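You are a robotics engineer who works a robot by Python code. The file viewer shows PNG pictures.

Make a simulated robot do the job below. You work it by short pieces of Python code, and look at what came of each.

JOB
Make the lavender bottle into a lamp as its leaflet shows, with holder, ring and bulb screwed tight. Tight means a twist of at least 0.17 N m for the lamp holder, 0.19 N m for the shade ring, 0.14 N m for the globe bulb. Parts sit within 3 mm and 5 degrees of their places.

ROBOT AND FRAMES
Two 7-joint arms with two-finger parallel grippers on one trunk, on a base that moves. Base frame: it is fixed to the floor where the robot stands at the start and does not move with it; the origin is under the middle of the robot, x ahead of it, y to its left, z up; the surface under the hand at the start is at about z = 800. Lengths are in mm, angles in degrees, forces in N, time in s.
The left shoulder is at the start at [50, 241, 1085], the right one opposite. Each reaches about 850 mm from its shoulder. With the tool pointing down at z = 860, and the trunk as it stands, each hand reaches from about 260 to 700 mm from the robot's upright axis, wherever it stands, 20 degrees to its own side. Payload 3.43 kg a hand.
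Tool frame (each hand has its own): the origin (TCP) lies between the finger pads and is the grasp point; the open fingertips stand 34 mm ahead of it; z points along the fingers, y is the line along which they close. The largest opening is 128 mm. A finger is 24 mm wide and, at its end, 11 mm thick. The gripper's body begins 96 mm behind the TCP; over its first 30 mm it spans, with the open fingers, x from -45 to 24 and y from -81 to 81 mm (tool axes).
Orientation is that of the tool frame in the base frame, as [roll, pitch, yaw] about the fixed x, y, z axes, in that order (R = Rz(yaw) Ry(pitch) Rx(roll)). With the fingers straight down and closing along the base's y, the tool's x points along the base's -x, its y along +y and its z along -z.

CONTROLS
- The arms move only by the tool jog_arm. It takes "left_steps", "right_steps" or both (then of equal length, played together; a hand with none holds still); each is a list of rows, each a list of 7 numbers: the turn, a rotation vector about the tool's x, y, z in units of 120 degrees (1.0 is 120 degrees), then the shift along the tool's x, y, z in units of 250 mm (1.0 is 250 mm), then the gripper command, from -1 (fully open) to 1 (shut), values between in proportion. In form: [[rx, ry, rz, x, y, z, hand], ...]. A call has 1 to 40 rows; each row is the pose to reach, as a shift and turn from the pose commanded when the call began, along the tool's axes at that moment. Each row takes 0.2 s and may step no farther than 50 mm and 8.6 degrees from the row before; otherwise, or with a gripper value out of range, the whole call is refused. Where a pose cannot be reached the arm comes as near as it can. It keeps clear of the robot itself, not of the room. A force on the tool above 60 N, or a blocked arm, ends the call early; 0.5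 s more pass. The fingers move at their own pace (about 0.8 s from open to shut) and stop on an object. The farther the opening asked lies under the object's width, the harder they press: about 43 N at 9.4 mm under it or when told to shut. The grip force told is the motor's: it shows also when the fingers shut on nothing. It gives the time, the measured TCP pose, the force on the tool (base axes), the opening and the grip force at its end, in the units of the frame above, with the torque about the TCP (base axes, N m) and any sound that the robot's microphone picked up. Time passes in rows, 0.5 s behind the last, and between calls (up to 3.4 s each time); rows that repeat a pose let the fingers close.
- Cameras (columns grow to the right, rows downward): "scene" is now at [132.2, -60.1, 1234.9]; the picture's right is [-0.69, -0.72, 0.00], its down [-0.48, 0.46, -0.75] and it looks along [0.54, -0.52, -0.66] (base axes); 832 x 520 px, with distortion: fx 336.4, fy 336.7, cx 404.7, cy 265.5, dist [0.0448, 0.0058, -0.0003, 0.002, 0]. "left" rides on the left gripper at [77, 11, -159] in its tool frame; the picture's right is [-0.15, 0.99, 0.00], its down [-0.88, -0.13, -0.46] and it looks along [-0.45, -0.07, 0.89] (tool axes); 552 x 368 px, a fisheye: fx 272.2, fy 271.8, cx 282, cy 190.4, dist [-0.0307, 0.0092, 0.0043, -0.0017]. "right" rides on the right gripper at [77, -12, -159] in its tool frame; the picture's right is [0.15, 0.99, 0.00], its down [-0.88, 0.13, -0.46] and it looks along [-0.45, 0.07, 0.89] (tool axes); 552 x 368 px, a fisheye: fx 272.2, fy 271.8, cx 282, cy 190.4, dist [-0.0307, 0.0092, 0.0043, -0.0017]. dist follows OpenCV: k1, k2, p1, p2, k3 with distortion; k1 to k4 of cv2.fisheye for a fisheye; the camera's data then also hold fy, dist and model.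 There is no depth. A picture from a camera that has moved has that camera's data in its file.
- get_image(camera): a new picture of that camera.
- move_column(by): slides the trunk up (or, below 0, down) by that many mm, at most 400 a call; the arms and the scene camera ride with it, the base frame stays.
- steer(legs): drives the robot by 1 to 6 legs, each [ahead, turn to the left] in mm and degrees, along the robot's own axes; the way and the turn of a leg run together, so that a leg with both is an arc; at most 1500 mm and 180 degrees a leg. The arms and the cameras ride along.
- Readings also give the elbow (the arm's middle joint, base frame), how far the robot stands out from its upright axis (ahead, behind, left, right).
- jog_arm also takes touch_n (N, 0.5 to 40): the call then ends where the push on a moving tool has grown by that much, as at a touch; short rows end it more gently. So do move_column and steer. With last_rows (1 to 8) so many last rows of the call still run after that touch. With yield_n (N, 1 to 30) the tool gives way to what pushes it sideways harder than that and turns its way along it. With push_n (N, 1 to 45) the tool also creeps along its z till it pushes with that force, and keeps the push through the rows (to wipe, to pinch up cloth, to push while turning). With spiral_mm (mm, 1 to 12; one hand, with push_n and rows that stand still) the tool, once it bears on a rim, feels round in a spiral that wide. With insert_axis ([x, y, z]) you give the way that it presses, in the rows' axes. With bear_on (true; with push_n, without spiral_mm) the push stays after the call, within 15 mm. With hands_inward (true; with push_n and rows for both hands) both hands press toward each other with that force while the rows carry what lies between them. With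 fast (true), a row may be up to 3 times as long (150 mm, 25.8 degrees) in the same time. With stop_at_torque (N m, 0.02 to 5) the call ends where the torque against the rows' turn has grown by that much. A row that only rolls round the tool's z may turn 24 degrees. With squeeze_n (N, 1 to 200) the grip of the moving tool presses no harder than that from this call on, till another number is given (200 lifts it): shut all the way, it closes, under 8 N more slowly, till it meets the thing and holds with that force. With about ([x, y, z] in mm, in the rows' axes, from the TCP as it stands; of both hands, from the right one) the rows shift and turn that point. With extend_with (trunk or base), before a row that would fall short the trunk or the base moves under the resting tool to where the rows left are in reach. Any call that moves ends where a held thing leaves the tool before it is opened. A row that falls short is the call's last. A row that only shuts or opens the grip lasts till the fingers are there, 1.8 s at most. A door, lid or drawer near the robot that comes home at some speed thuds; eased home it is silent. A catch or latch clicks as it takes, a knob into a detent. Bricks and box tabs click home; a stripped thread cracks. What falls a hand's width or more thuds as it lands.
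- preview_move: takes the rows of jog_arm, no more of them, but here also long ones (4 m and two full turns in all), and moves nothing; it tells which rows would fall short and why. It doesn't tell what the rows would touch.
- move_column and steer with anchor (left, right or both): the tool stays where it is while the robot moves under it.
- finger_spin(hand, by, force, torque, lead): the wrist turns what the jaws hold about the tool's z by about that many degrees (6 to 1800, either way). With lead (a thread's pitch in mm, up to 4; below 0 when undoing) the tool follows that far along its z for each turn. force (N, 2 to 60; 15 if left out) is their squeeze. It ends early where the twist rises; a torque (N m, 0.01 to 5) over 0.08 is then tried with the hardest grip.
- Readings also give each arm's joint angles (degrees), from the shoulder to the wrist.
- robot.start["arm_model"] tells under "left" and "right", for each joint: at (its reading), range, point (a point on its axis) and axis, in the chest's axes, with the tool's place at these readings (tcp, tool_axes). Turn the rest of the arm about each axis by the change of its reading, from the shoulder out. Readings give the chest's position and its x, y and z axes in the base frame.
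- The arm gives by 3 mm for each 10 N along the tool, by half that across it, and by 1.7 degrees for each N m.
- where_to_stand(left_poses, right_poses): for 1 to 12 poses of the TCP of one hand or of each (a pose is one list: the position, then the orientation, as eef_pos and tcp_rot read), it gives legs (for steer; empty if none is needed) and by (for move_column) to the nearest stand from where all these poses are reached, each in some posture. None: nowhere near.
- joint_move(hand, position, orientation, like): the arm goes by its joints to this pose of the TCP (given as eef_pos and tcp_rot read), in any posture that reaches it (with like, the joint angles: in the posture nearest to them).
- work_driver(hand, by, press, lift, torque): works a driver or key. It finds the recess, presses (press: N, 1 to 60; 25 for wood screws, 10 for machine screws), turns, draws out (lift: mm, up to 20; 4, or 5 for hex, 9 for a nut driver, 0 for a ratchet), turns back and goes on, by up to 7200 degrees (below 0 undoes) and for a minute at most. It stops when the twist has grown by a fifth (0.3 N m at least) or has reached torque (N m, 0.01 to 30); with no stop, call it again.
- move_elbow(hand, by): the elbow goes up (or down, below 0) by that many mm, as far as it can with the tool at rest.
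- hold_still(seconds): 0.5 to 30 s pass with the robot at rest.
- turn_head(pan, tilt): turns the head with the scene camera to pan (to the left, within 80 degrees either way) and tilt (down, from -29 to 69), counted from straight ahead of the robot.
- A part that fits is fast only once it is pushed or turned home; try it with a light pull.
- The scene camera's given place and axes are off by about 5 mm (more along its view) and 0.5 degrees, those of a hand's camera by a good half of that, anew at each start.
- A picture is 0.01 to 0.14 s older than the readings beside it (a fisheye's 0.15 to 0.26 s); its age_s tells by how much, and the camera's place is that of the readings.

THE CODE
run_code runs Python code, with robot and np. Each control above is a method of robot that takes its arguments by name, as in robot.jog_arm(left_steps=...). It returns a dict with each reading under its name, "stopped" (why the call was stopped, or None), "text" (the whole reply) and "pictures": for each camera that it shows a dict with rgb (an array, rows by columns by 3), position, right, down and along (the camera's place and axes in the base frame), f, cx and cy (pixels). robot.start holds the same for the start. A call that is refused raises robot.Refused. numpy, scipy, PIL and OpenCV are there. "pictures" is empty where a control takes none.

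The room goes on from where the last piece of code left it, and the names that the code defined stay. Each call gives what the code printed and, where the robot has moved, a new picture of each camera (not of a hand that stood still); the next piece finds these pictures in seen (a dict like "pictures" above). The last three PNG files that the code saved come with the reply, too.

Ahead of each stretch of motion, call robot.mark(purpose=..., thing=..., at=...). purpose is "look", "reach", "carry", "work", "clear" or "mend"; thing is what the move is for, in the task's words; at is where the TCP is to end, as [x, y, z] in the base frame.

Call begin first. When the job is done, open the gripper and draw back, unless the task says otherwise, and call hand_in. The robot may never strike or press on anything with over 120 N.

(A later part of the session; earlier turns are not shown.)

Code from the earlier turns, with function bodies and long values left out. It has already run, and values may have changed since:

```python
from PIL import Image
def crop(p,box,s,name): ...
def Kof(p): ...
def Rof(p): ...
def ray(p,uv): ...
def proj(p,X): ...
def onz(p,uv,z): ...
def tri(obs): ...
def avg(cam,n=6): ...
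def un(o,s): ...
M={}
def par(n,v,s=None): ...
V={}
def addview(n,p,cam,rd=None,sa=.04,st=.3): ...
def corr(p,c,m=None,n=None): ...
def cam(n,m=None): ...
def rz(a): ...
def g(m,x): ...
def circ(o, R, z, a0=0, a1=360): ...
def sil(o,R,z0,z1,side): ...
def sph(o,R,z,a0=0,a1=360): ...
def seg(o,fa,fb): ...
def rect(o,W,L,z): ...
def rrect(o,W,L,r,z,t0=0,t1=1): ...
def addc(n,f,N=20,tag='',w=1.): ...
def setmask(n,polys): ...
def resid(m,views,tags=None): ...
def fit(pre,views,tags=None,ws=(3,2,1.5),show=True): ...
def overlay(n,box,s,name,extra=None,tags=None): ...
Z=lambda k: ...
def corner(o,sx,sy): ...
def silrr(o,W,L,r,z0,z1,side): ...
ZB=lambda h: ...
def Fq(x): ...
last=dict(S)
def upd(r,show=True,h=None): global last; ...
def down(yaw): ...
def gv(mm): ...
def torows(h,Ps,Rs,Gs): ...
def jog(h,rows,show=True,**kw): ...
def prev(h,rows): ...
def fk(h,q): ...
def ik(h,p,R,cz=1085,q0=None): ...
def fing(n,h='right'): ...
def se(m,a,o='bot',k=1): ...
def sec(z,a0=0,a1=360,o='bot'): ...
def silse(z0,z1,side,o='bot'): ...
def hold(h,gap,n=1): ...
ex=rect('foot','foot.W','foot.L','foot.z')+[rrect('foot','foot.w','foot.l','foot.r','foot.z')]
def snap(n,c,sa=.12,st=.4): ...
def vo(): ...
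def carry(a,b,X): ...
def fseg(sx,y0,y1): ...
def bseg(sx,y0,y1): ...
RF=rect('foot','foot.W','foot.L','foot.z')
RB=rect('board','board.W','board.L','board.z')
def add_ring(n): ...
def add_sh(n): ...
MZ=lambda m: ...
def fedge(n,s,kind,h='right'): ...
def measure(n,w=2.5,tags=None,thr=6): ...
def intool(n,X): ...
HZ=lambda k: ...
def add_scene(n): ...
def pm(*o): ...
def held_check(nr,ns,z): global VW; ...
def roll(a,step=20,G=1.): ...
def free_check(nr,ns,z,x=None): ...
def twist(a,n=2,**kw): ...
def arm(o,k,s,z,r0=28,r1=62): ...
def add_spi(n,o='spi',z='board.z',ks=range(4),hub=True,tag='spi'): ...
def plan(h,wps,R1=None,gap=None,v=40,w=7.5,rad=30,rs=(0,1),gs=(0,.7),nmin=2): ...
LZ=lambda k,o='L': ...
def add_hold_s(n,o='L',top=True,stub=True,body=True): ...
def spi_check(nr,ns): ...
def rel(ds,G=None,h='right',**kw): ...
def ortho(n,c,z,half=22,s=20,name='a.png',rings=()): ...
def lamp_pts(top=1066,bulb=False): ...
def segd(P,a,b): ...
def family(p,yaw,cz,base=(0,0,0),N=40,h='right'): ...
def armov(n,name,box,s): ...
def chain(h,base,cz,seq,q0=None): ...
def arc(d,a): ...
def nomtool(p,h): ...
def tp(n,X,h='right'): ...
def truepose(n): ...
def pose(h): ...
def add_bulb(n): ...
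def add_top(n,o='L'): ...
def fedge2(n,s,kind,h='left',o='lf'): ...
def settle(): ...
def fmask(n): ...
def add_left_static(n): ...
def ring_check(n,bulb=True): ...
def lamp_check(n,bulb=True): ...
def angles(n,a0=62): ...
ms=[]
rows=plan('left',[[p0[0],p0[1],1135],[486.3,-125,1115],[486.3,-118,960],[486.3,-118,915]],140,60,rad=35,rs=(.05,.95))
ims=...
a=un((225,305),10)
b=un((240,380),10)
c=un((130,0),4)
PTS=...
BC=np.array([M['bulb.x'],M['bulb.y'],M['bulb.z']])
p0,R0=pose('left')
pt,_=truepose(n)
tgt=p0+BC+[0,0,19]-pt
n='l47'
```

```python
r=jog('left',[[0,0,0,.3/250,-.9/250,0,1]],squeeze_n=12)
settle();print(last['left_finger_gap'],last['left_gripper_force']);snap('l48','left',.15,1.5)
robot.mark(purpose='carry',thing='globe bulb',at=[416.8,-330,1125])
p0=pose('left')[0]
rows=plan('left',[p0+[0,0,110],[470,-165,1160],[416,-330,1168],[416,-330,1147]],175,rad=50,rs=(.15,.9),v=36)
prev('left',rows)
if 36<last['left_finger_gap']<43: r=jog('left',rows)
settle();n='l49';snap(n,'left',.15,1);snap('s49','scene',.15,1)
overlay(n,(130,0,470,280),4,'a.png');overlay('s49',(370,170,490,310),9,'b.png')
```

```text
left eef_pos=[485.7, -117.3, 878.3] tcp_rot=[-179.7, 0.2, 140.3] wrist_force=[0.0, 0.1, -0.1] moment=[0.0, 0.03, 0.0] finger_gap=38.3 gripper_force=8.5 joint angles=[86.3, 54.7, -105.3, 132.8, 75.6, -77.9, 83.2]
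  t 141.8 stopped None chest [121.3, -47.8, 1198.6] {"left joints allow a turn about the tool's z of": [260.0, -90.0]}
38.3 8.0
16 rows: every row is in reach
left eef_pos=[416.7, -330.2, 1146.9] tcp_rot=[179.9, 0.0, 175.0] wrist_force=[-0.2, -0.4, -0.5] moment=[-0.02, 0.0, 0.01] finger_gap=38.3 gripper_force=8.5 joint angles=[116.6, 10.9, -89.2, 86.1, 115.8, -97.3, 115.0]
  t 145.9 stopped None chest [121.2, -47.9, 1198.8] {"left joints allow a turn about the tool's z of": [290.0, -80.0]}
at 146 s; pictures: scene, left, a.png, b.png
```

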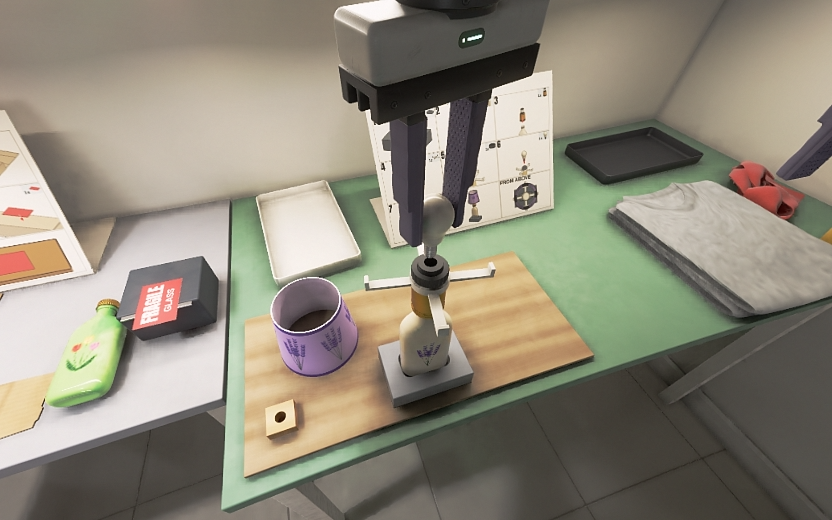

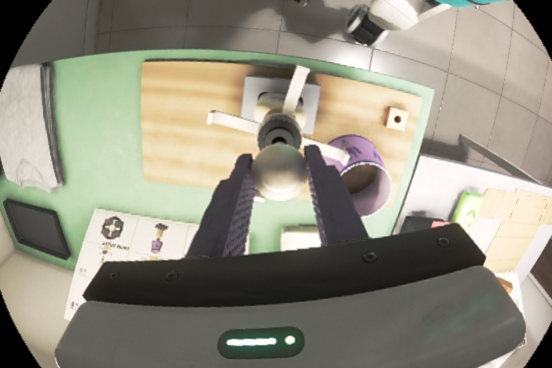

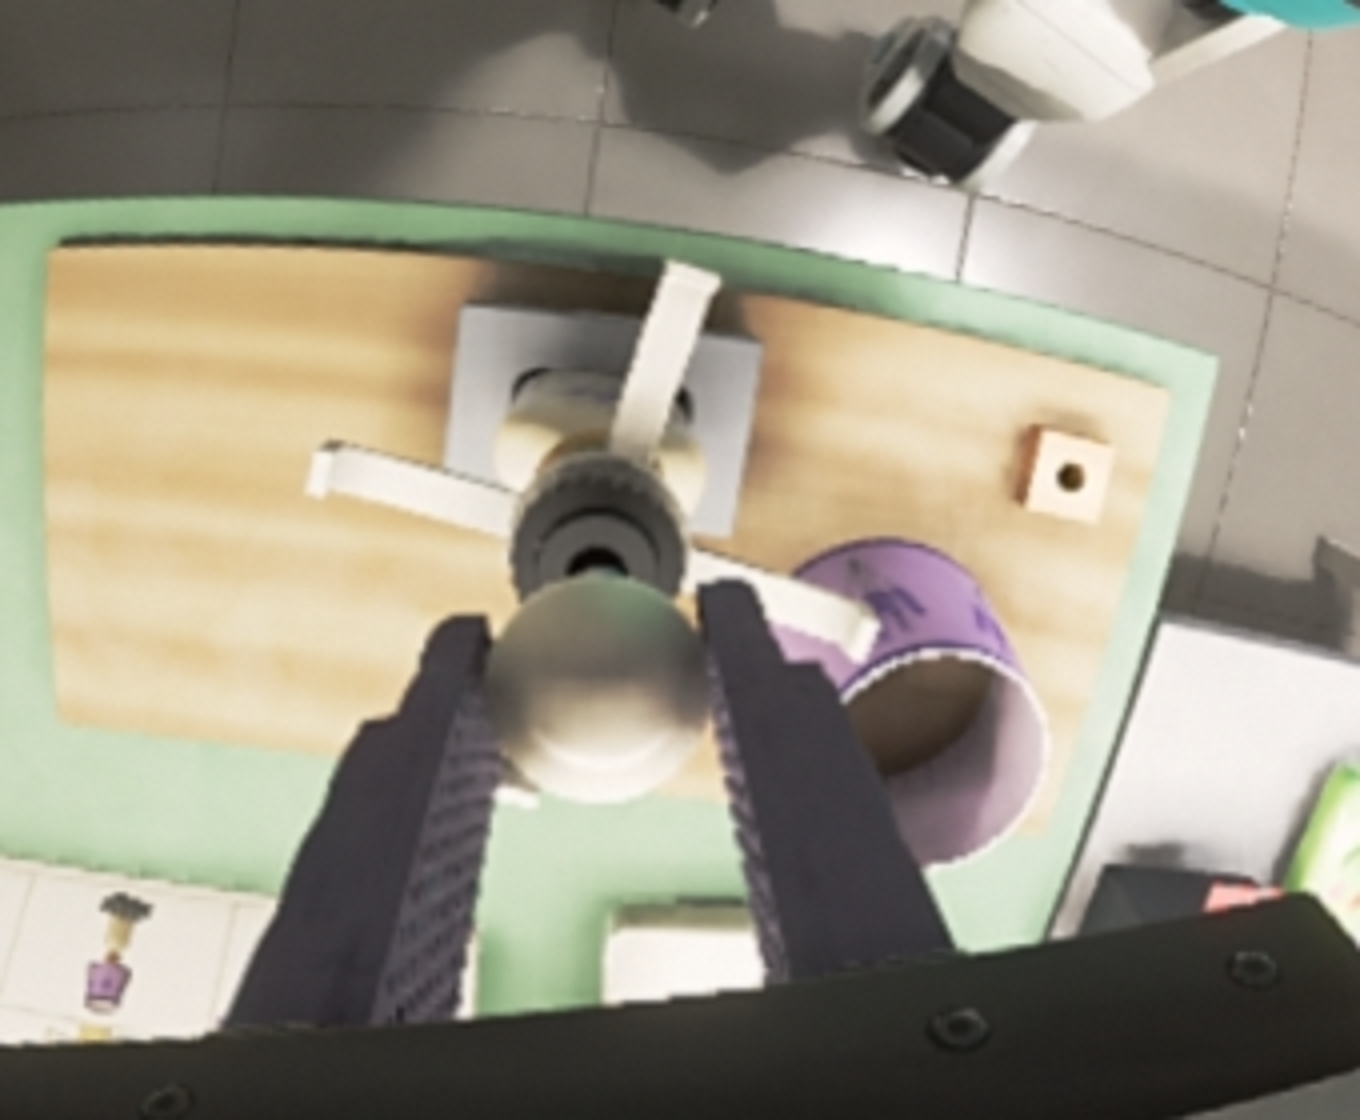

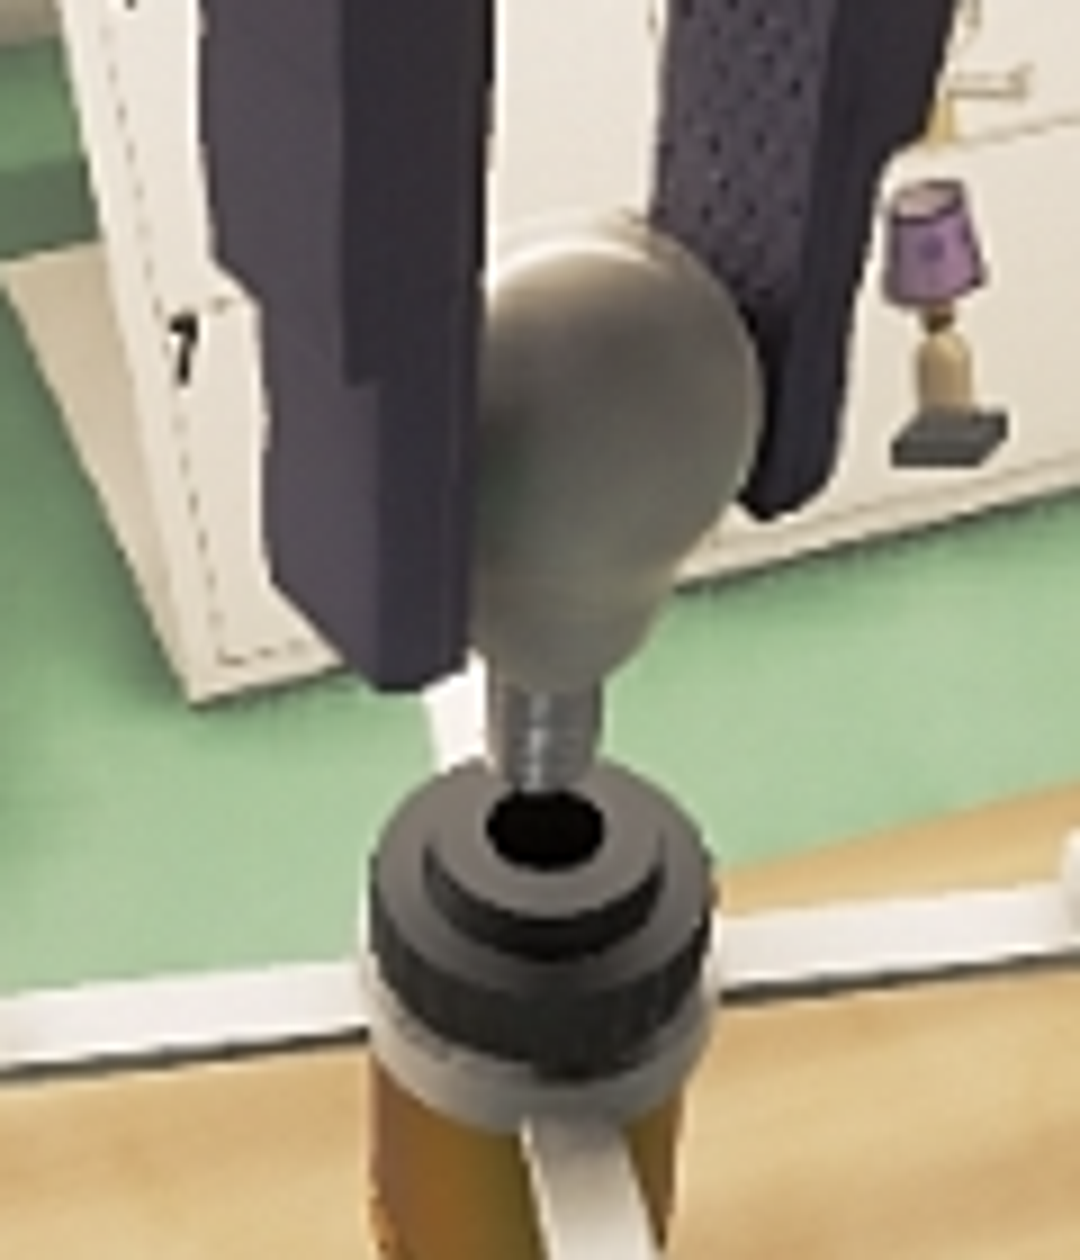

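```python
par('L2.x',416.7);par('L2.y',-329.5);par('L2.z',M['L.z'],.2);par('L2.a',58.6)
def lamp_s(n,top=True):
    add_scene(n);add_sh(n);addc(n,[arm('L2',k,s,lambda m:m['sp.z']+m['spi.t'],35,64) for k in (0,1,2) for s in (1,-1)],6,'sp',.5)
    if top: addc(n,circ('L2','hold.r',LZ('hold.h2','L2'),-130,130),24,'L')
lamp_s('s46');V['s46']['curves']=[c for c in V['s46']['curves'] if c['tag']!='sh']
par('cap.r',6.5,1);par('cap.len',51,3)
def bulb_check(n,ns,extra=[]):
    o='h'+n;X=tp(n,[.5,.3,18.5],'left');par(o+'.x',X[0]);par(o+'.y',X[1]);par(o+'.z',X[2],1.5);c='c'+n;par(c+'.x',X[0]);par(c+'.y',X[1])
    lamp_s(ns);addc(ns,sph(o,'bulb.R',o+'.z',-115,-20),16,'hb')
    par(o+'.s',0,1.5)
    def shifted(f): return lambda m,cp,t:f(m,cp,t)+m[o+'.s']*np.array([-.68,-.73,0])
    zb=lambda k:(lambda m:m[o+'.z']-m['cap.len']+k)
    addc(ns,[shifted(sil(o,'cap.r',zb(3),zb(12),s)) for s in (1,-1)],6,'hb');addc(ns,shifted(circ(o,'cap.r',zb(0),-70,70)),8,'hb')
    addc(n,[RB[0],bseg(-1,-280,-100),bseg(1,-280,-120),bseg(-1,130,280)],14,'board');addc(n,[RF[0],RF[2]],12,'foot');add_spi(n,'L2','sp.z',[1,2],False,'sp')
    addc(n,circ('L2','hold.r',LZ('hold.h2','L2'),-75,75),12,'L');addc(n,[circ('L2','ring.Ro',1057.3,a,a+35) for a in (70,-105)],6,'L')
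    addc(n,[sph(o,'bulb.R',o+'.z',-55,55),sph(o,'bulb.R',o+'.z',135,225)],16,'hb')
    fit([o,n,ns]+extra,[n,ns]+(['s46'] if extra else []),ws=(3,2,1.5))
    d=np.array([M['L2.x']-M[o+'.x']+.68*M[o+'.s'],M['L2.y']-M[o+'.y']+.73*M[o+'.s'],M['L2.z']+M['hold.h2']-M[o+'.z']+M['cap.len']])
    print('to go',d,'in tool',intool(n,[M[o+'.'+k] for k in 'xyz']),truepose(n)[1].as_euler('xyz',degrees=True));return d
d=bulb_check('l49','s49',['L2','cap','s46'])
overlay('l49',(220,90,340,220),8,'a.png');overlay('s49',(390,180,480,300),9,'b.png')
```

```text
cost 16.9 n 581 | L2.x=416.16±0.29, L2.y=-329.97±0.30, L2.z=984.69±0.18, L2.a=58.57±0.25, cap.r=6.72±0.24, cap.len=51.17±0.86, hl49.x=416.79±0.44, hl49.y=-329.45±0.43, hl49.z=1130.03±0.56, hl49.s=-0.31±0.32
to go [ -0.84  -0.75 -13.18] in tool [ 0.55  0.26 17.74] [179.96   0.29 174.95]
at 146 s; pictures: a.png, b.png
```

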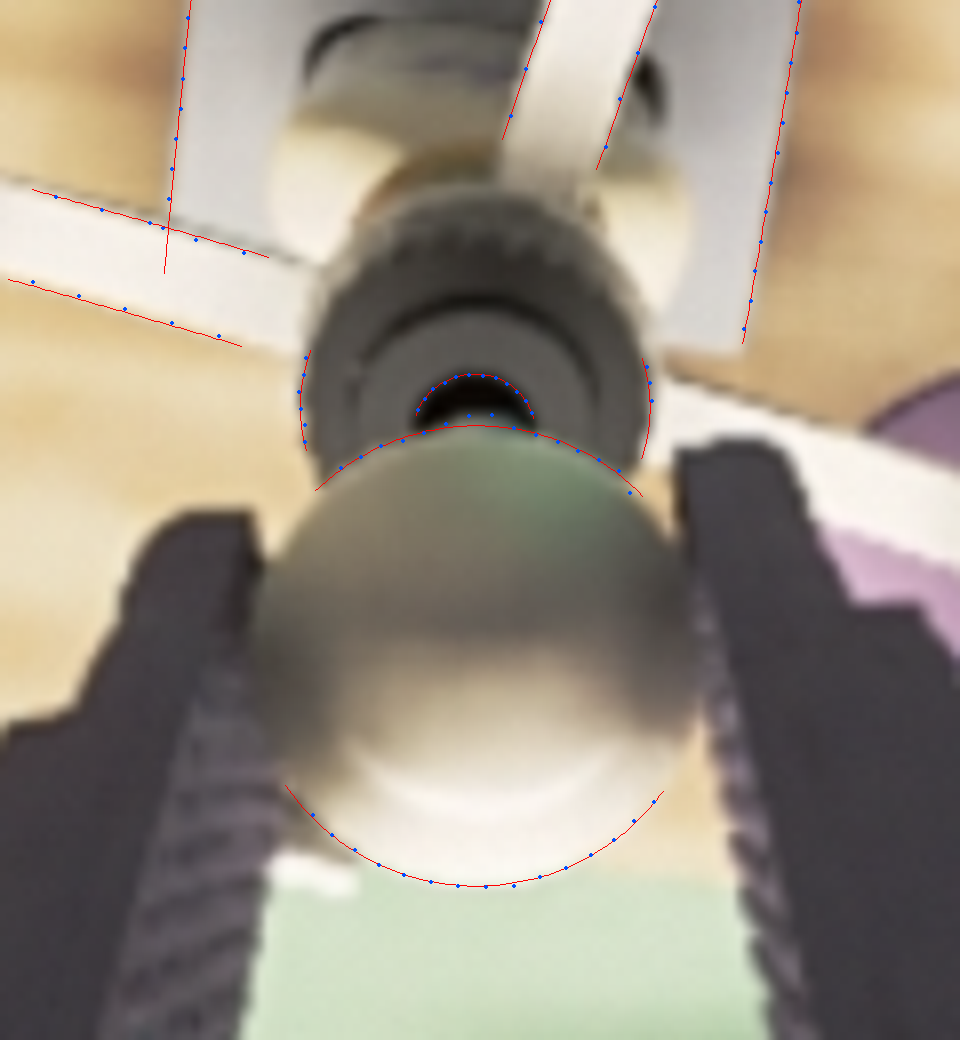

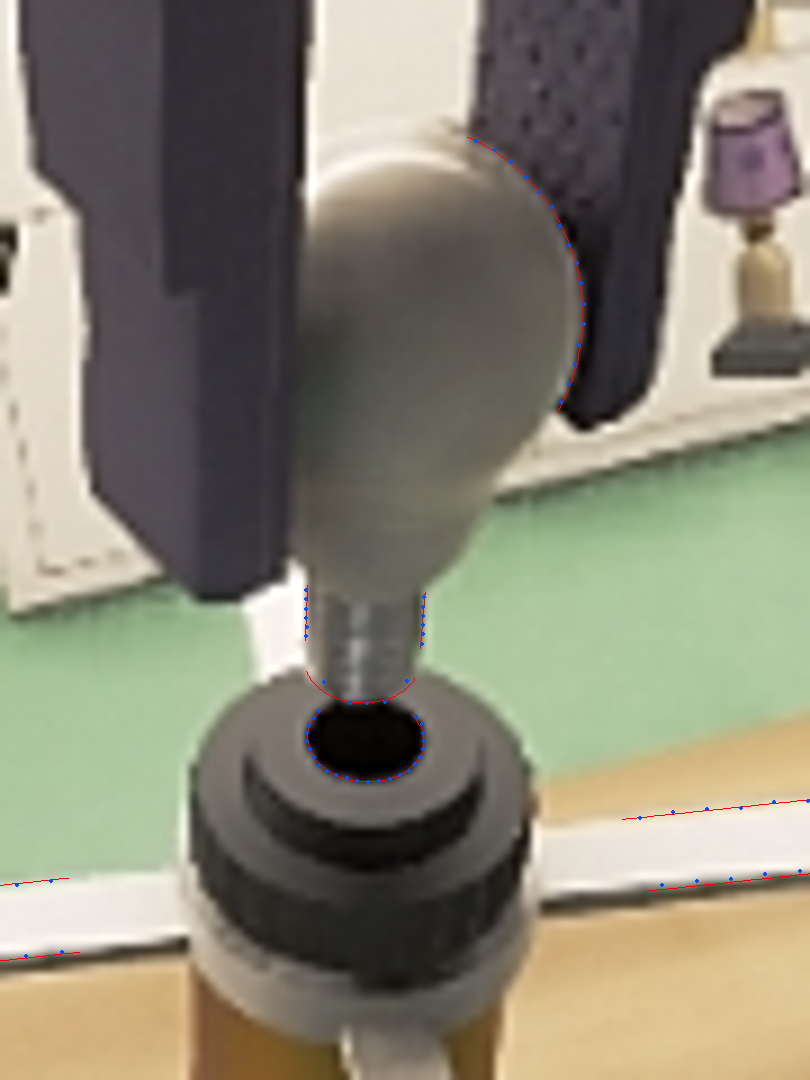

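```python
r=rel([[-.8,-.7,-2],[-.8,-.7,-6],[-.8,-.7,-9],[-.8,-.7,-10]],h='left')
settle();snap('l50','left',.15,1);snap('s50','scene',.15,1);d=bulb_check('l50','s50')
overlay('l50',(220,90,340,220),6,'a.png');overlay('s50',(390,180,480,300),9,'b.png')
```

```text
left eef_pos=[417.0, -331.0, 1137.1] tcp_rot=[179.9, 0.0, 175.1] wrist_force=[0.3, -0.4, 0.1] moment=[0.01, 0.03, 0.01] finger_gap=38.3 gripper_force=8.4 joint angles=[115.6, 11.0, -89.7, 87.2, 114.9, -96.2, 115.5]
  t 147.5 stopped None chest [121.3, -47.8, 1198.8] {"left joints allow a turn about the tool's z of": [290.0, -80.0]}
cost 14.3 n 386 | hl50.x=416.76±0.39, hl50.y=-330.36±0.36, hl50.z=1119.02±0.61, hl50.s=-0.06±0.34
to go [-0.64  0.35 -2.16] in tool [ 0.57  0.25 17.59] [179.98   0.22 174.98]
at 148 s; pictures: scene, left, a.png, b.png
```

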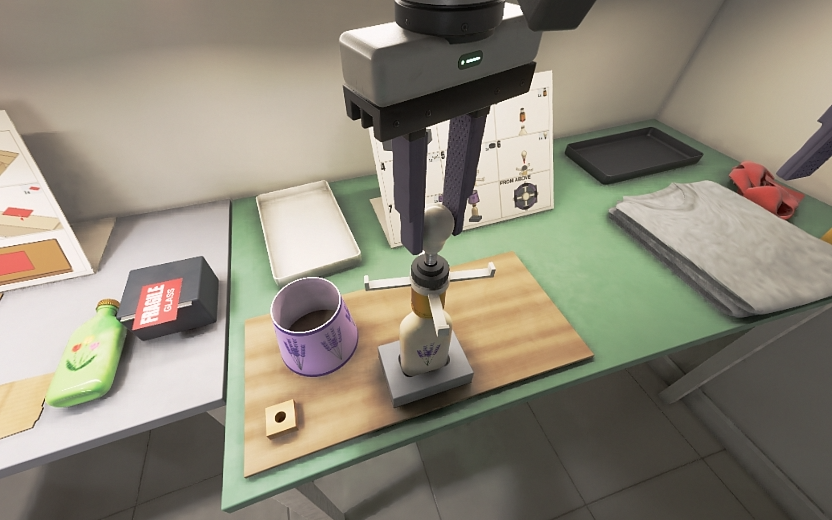

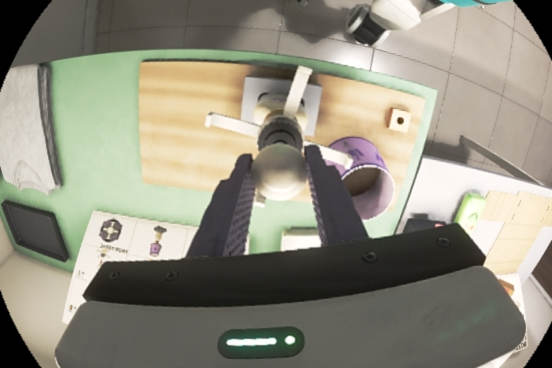

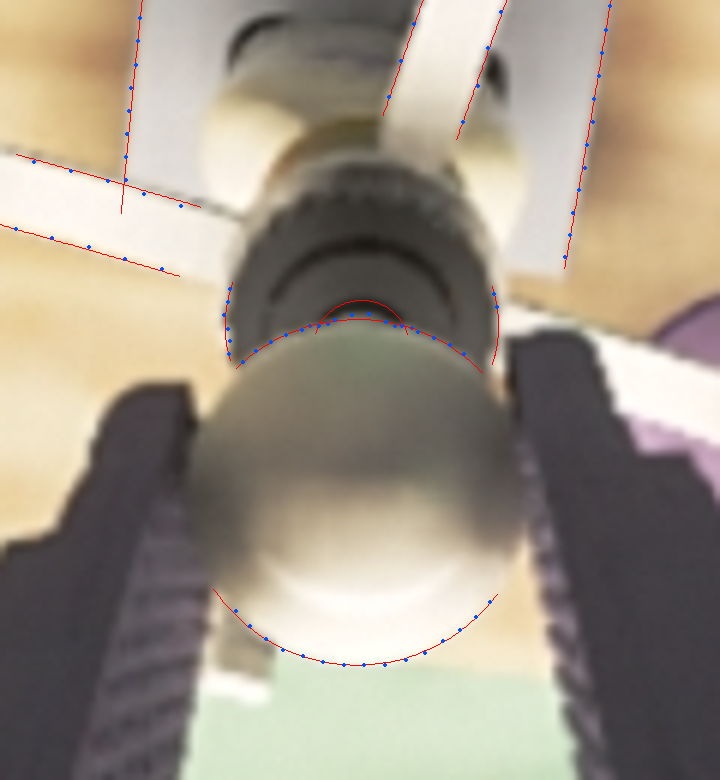

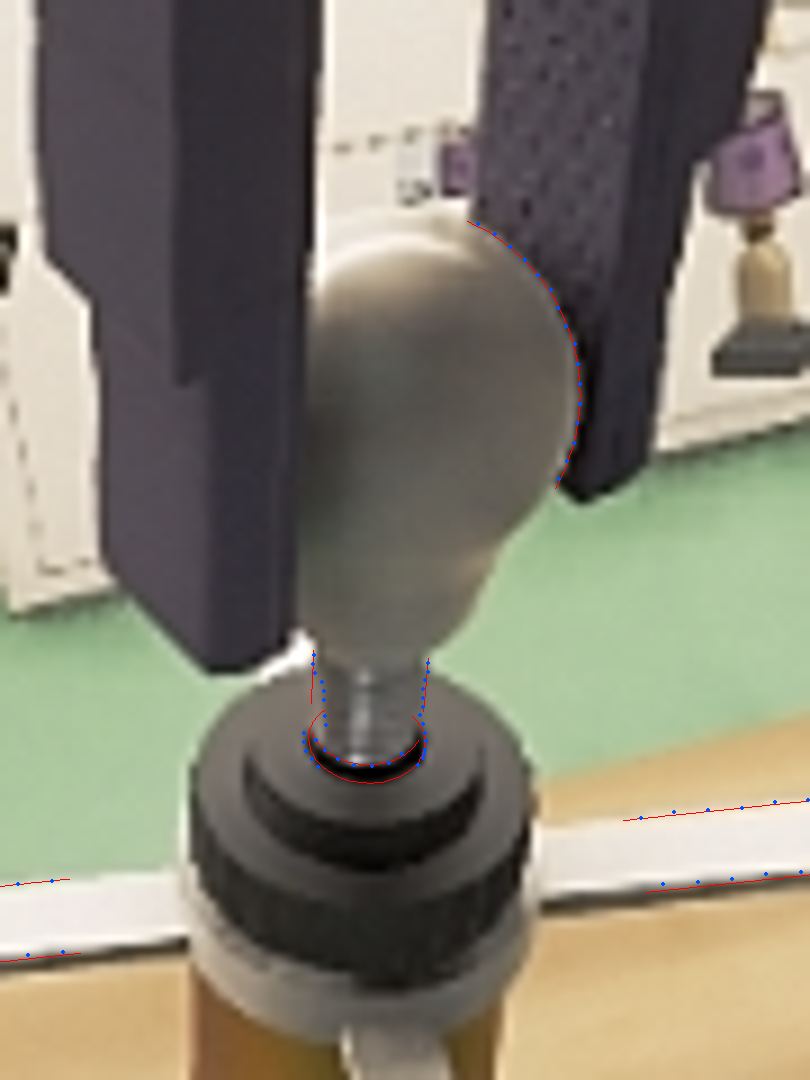

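```python
r=rel([[-.5,.3,-z] for z in (1.5,3,5,7,9,11,13,15,17,19)],h='left',touch_n=2.5)
settle();snap('l51','left',.15,1);snap('s51','scene',.15,1);d=bulb_check('l51','s51')
overlay('l51',(220,90,340,220),6,'a.png',tags=['none']);overlay('s51',(390,180,480,300),9,'b.png',tags=['none'])
```

```text
left eef_pos=[416.3, -331.6, 1126.2] tcp_rot=[-180.0, 0.0, 175.0] wrist_force=[-0.3, -0.2, 1.3] moment=[-0.04, 0.0, 0.01] finger_gap=38.1 gripper_force=8.4 joint angles=[114.7, 11.1, -90.1, 88.1, 114.1, -95.2, 116.0]
  t 149.8 stopped stopped in row 7 (left hand): the force on the tool changed by as much as was asked; the commanded pose now lies on the row's line, as far along as the tool got chest [121.3, -47.7, 1198.8] {"left joints allow a turn about the tool's z of": [290.0, -80.0], 'stopped in row 7 (left hand)': "the force on the tool changed by as much as was asked; the commanded pose now lies on the row's line, as far along as the tool got"}
cost 18.4 n 396 | hl51.x=416.21±0.36, hl51.y=-330.33±0.36, hl51.z=1109.72±0.61, hl51.s=0.06±0.41
to go [-0.    0.4   7.13] in tool [ 0.72  0.21 17.07] [-179.84    0.17  174.95]
at 150 s; pictures: scene, left, a.png, b.png
```

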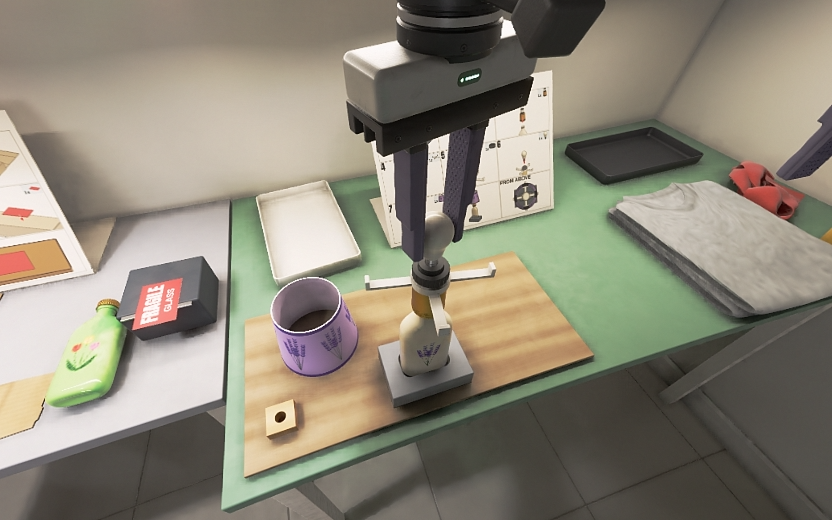

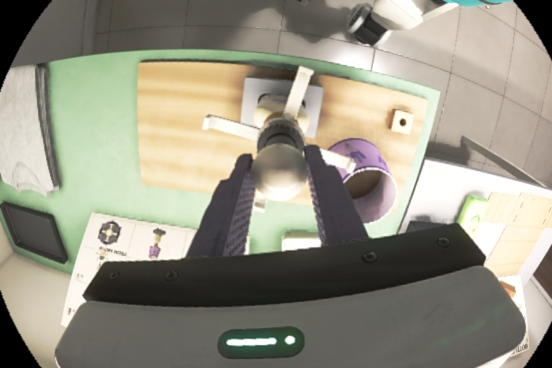

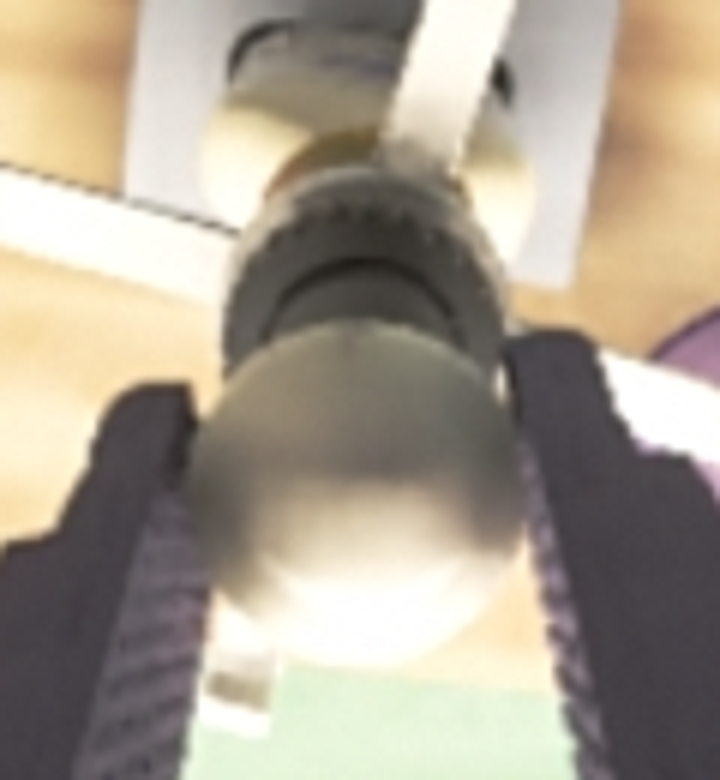

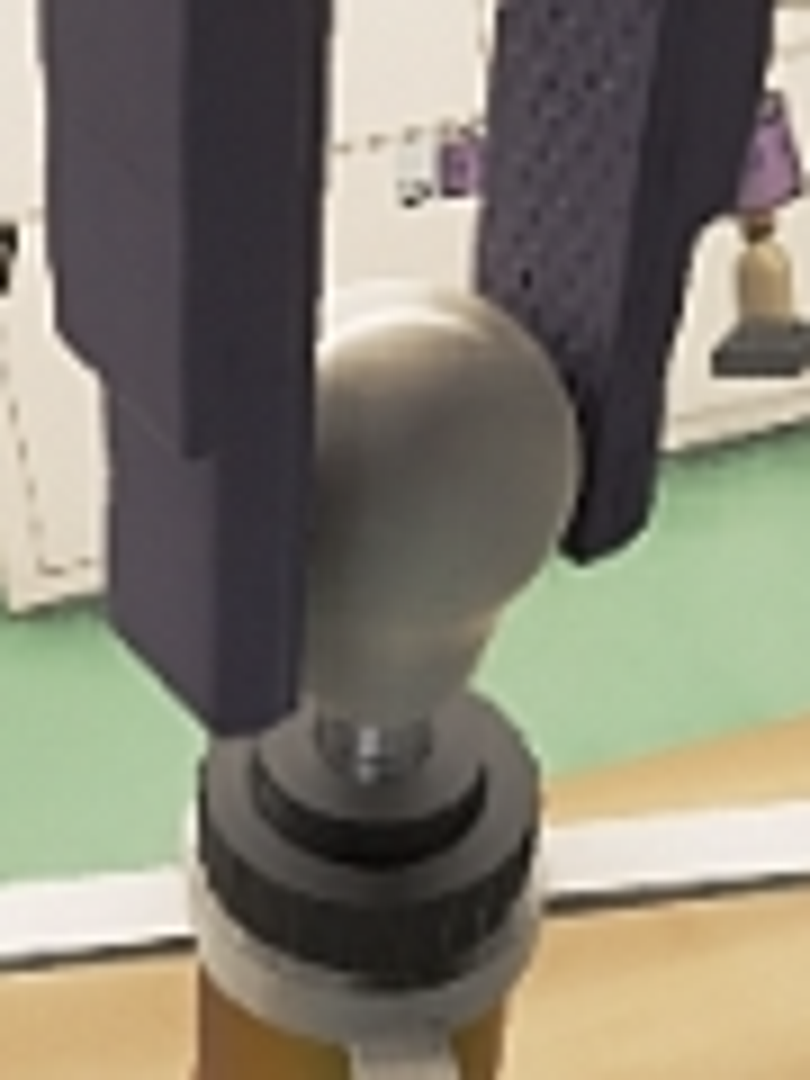

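```python
robot.mark(purpose='work',thing='globe bulb',at=[416.2,-330.5,1120])
r=jog('left',roll(276,18),push_n=2.5,stop_at_torque=.1,about=[.6,.3,0])
settle();snap('l52','left',.15,1);snap('s52','scene',.15,1);print(pose('left')[0],last['left_moment'])
overlay('l52',(180,40,400,220),4,'a.png');overlay('s52',(340,170,520,410),5,'b.png',ex)
```

```text
left eef_pos=[415.4, -329.9, 1126.0] tcp_rot=[-179.9, 0.2, -101.1] wrist_force=[1.0, -0.6, 1.8] moment=[-0.07, -0.05, 0.03] finger_gap=38.1 gripper_force=8.4 joint angles=[95.1, 7.0, -66.0, 88.4, 94.8, -114.9, -154.8]
  t 154.1 stopped None chest [121.2, -47.7, 1198.8] {"left joints allow a turn about the tool's z of": [10.0, -330.0]}
[ 415.31 -330.49 1125.68] [-0.02, 0.01, -0.01]
at 155 s; pictures: scene, left, a.png, b.png
```

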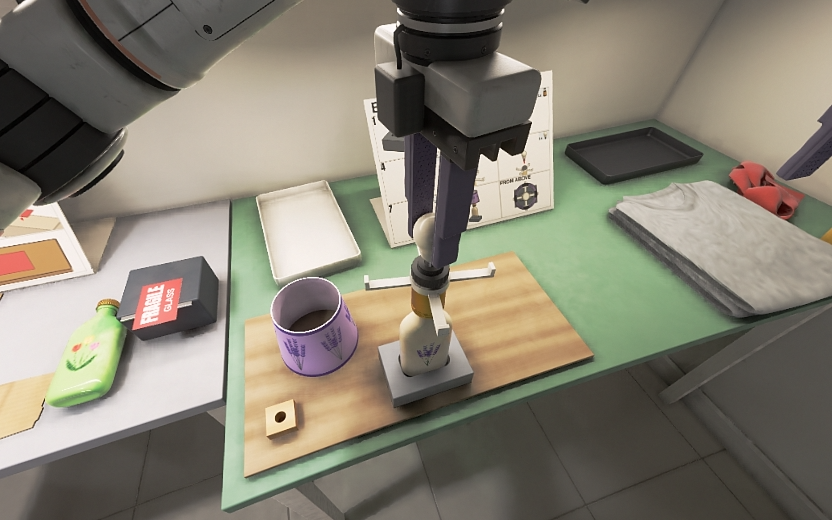

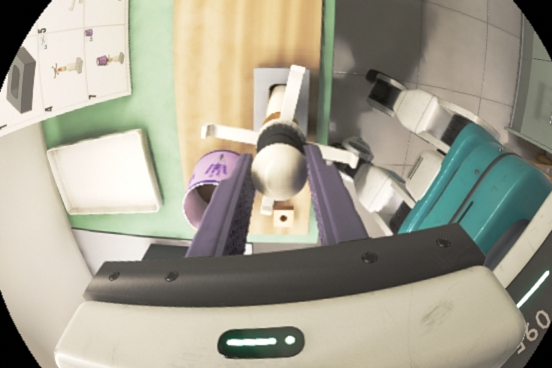

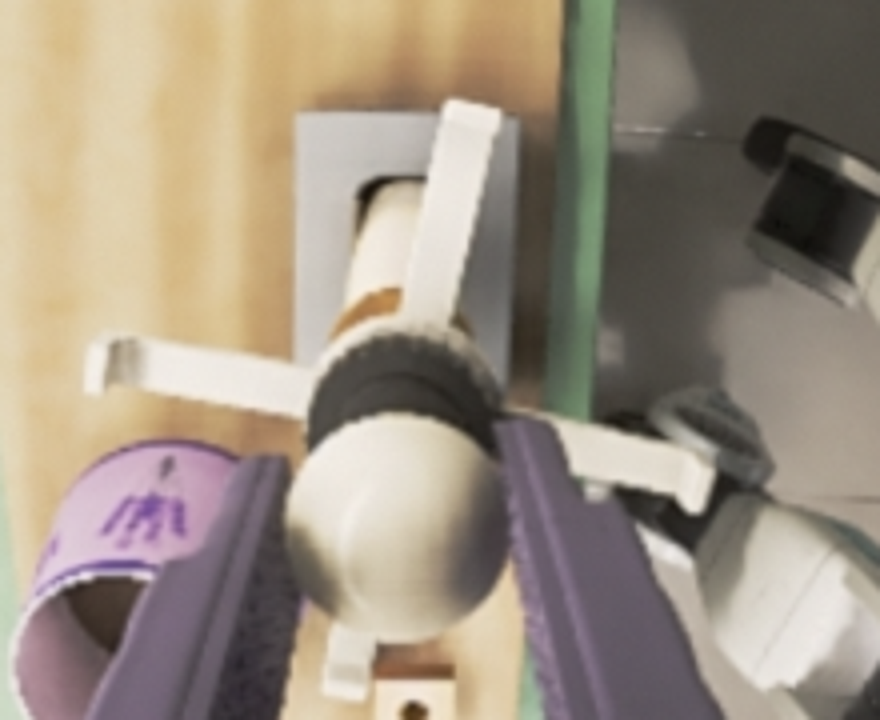

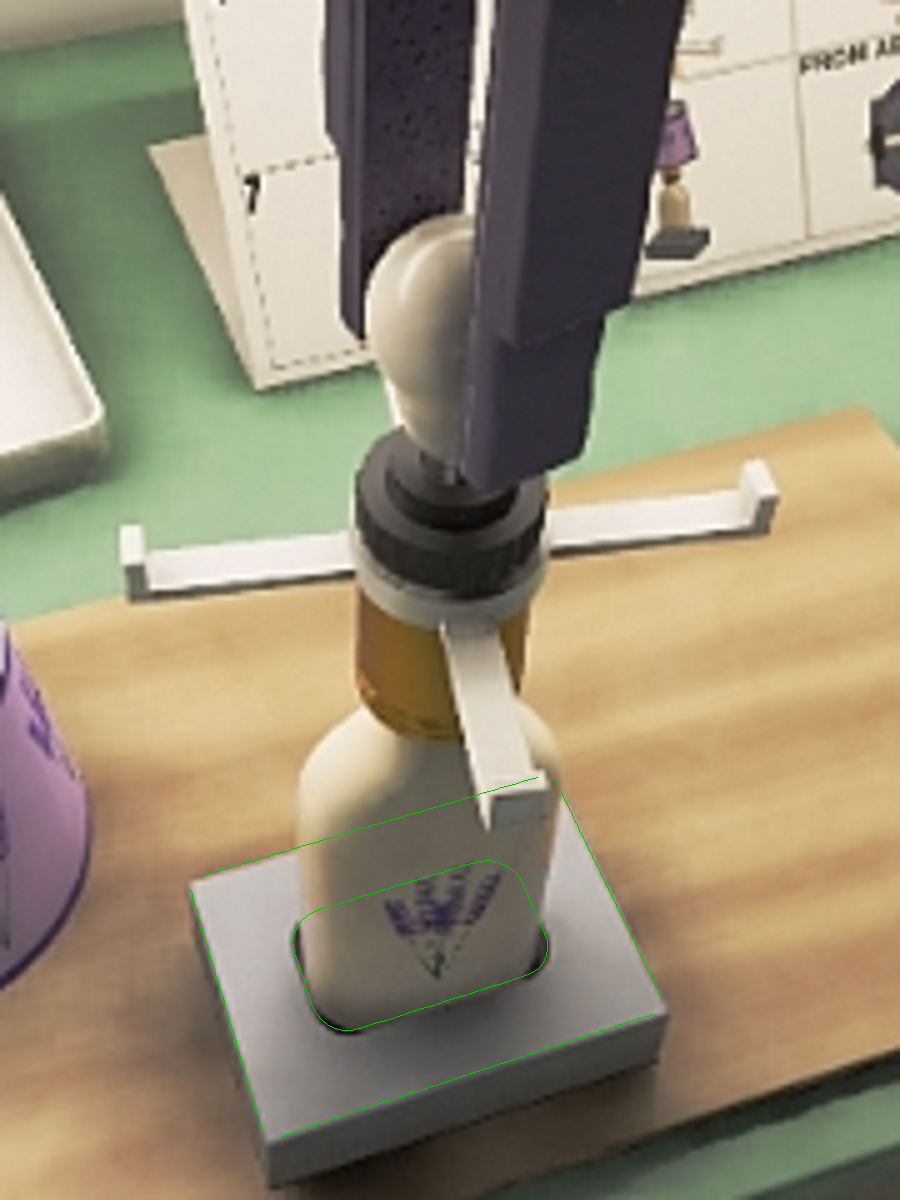

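```python
def back(a=312,gap=54): return jog('left',[[0,0,0,0,0,-.7/250,gv(gap)]]+[[*x[:5],-.7/250,x[6]] for x in roll(-a,23,gv(gap))])
r=back()
def bulb_free(n,ns,z):
    o='h'+n;par(o+'.x',M['L2.x']);par(o+'.y',M['L2.y']);par(o+'.z',z,3)
    add_scene(ns);add_sh(ns);addc(ns,sph(o,'bulb.R',o+'.z',-115,-45),14,'hb')
    addc(n,[RB[0],bseg(-1,-280,-100),bseg(1,-280,-120),bseg(-1,130,280)],14,'board');addc(n,[RF[3]],12,'foot');add_spi(n,'L2','sp.z',[1,2],False,'sp')
    addc(n,[sph(o,'bulb.R',o+'.z',-55,55),sph(o,'bulb.R',o+'.z',135,225)],16,'hb')
    fit([o,n,ns],[n,ns],ws=(4,2,1.5));t=intool(n,[M[o+'.'+k] for k in 'xyz']);print('in tool',t);return t
settle();snap('l53','left',.15,1);snap('s53','scene',.15,1);t=bulb_free('l53','s53',1107.5)
overlay('l53',(220,90,340,220),6,'a.png');overlay('s53',(390,180,480,300),7,'b.png')
```

```text
left eef_pos=[415.7, -329.5, 1126.2] tcp_rot=[179.9, 0.5, -148.9] wrist_force=[0.0, 1.0, 0.2] moment=[0.01, -0.01, 0.01] finger_gap=54.0 gripper_force=0.1 joint angles=[135.5, 6.2, -116.2, 88.4, 137.0, -77.6, 139.9]
  t 158.3 stopped None chest [121.3, -47.9, 1198.3] {"left joints allow a turn about the tool's z of": [330.0, -50.0]}
cost 14.1 n 273 | hl53.x=416.39±0.42, hl53.y=-329.02±0.42, hl53.z=1108.38±0.85
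in tool [ 0.09  0.55 17.8 ]
at 159 s; pictures: scene, left, a.png, b.png
```

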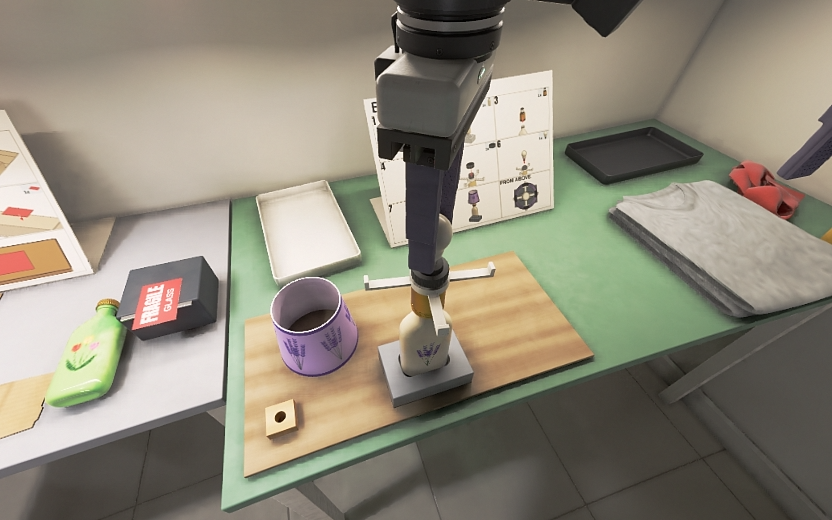

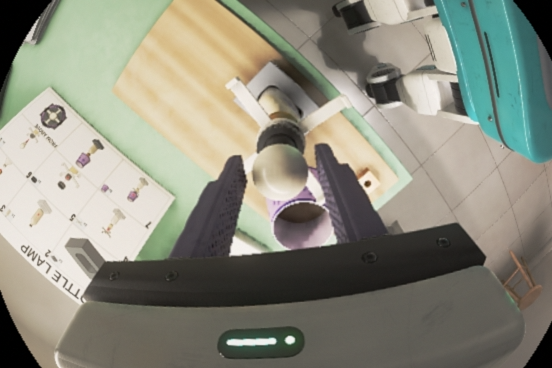

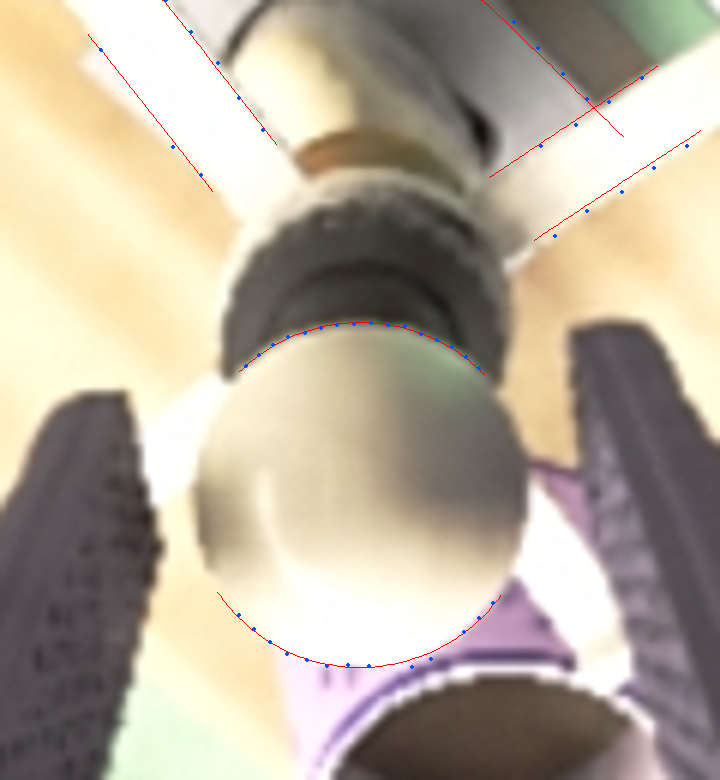

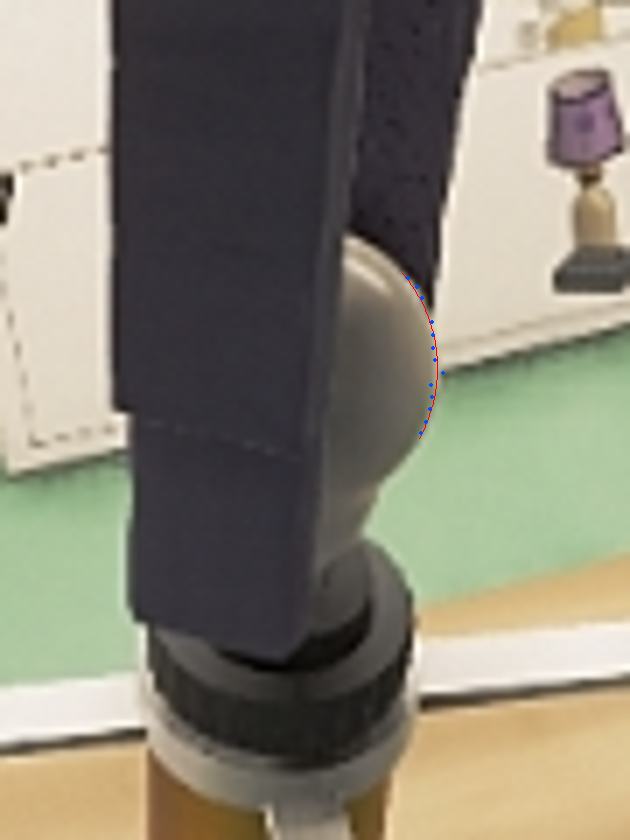

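```python
r=jog('left',[[0,0,0,0,0,0,1]],squeeze_n=8)
r=jog('left',roll(312,12),push_n=2,stop_at_torque=.09)
settle();snap('l54','left',.15,1);snap('s54','scene',.15,1);print(pose('left')[0],last['left_moment'])
ims=[Image.fromarray(V[n]['p']['rgb']).crop((390,190,480,310)).resize((720,960),Image.BICUBIC) for n in('s52','s54')]
Image.fromarray(np.hstack(ims)).save('a.png')
```

```text
left eef_pos=[415.6, -329.8, 1126.1] tcp_rot=[-179.9, -0.1, -148.9] wrist_force=[-1.1, -0.4, 0.6] moment=[-0.01, 0.0, -0.02] finger_gap=38.0 gripper_force=10.9 joint angles=[136.0, 6.3, -116.9, 88.7, 137.7, -76.7, 139.1]
  t 160.3 stopped None chest [120.8, -48.2, 1197.9] {'left_mean force': [-0.14, 0.03, 0.01], 'right_mean force': [0.25, -0.21, 0.04], "left joints allow a turn about the tool's z of": [330.0, -50.0]}
left eef_pos=[415.4, -330.7, 1122.2] tcp_rot=[-180.0, 0.1, -101.4] wrist_force=[0.1, 1.0, 3.1] moment=[0.01, 0.03, 0.08] finger_gap=38.0 gripper_force=10.5 joint angles=[99.2, 8.9, -71.5, 88.7, 99.2, -110.0, -155.6]
  t 166.0 stopped None chest [120.7, -48.1, 1198.0] {"left joints allow a turn about the tool's z of": [10.0, -360.0]}
[ 413.49 -330.56 1124.38] [0.0, -0.01, -0.02]
at 167 s; pictures: scene, left, a.png
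```

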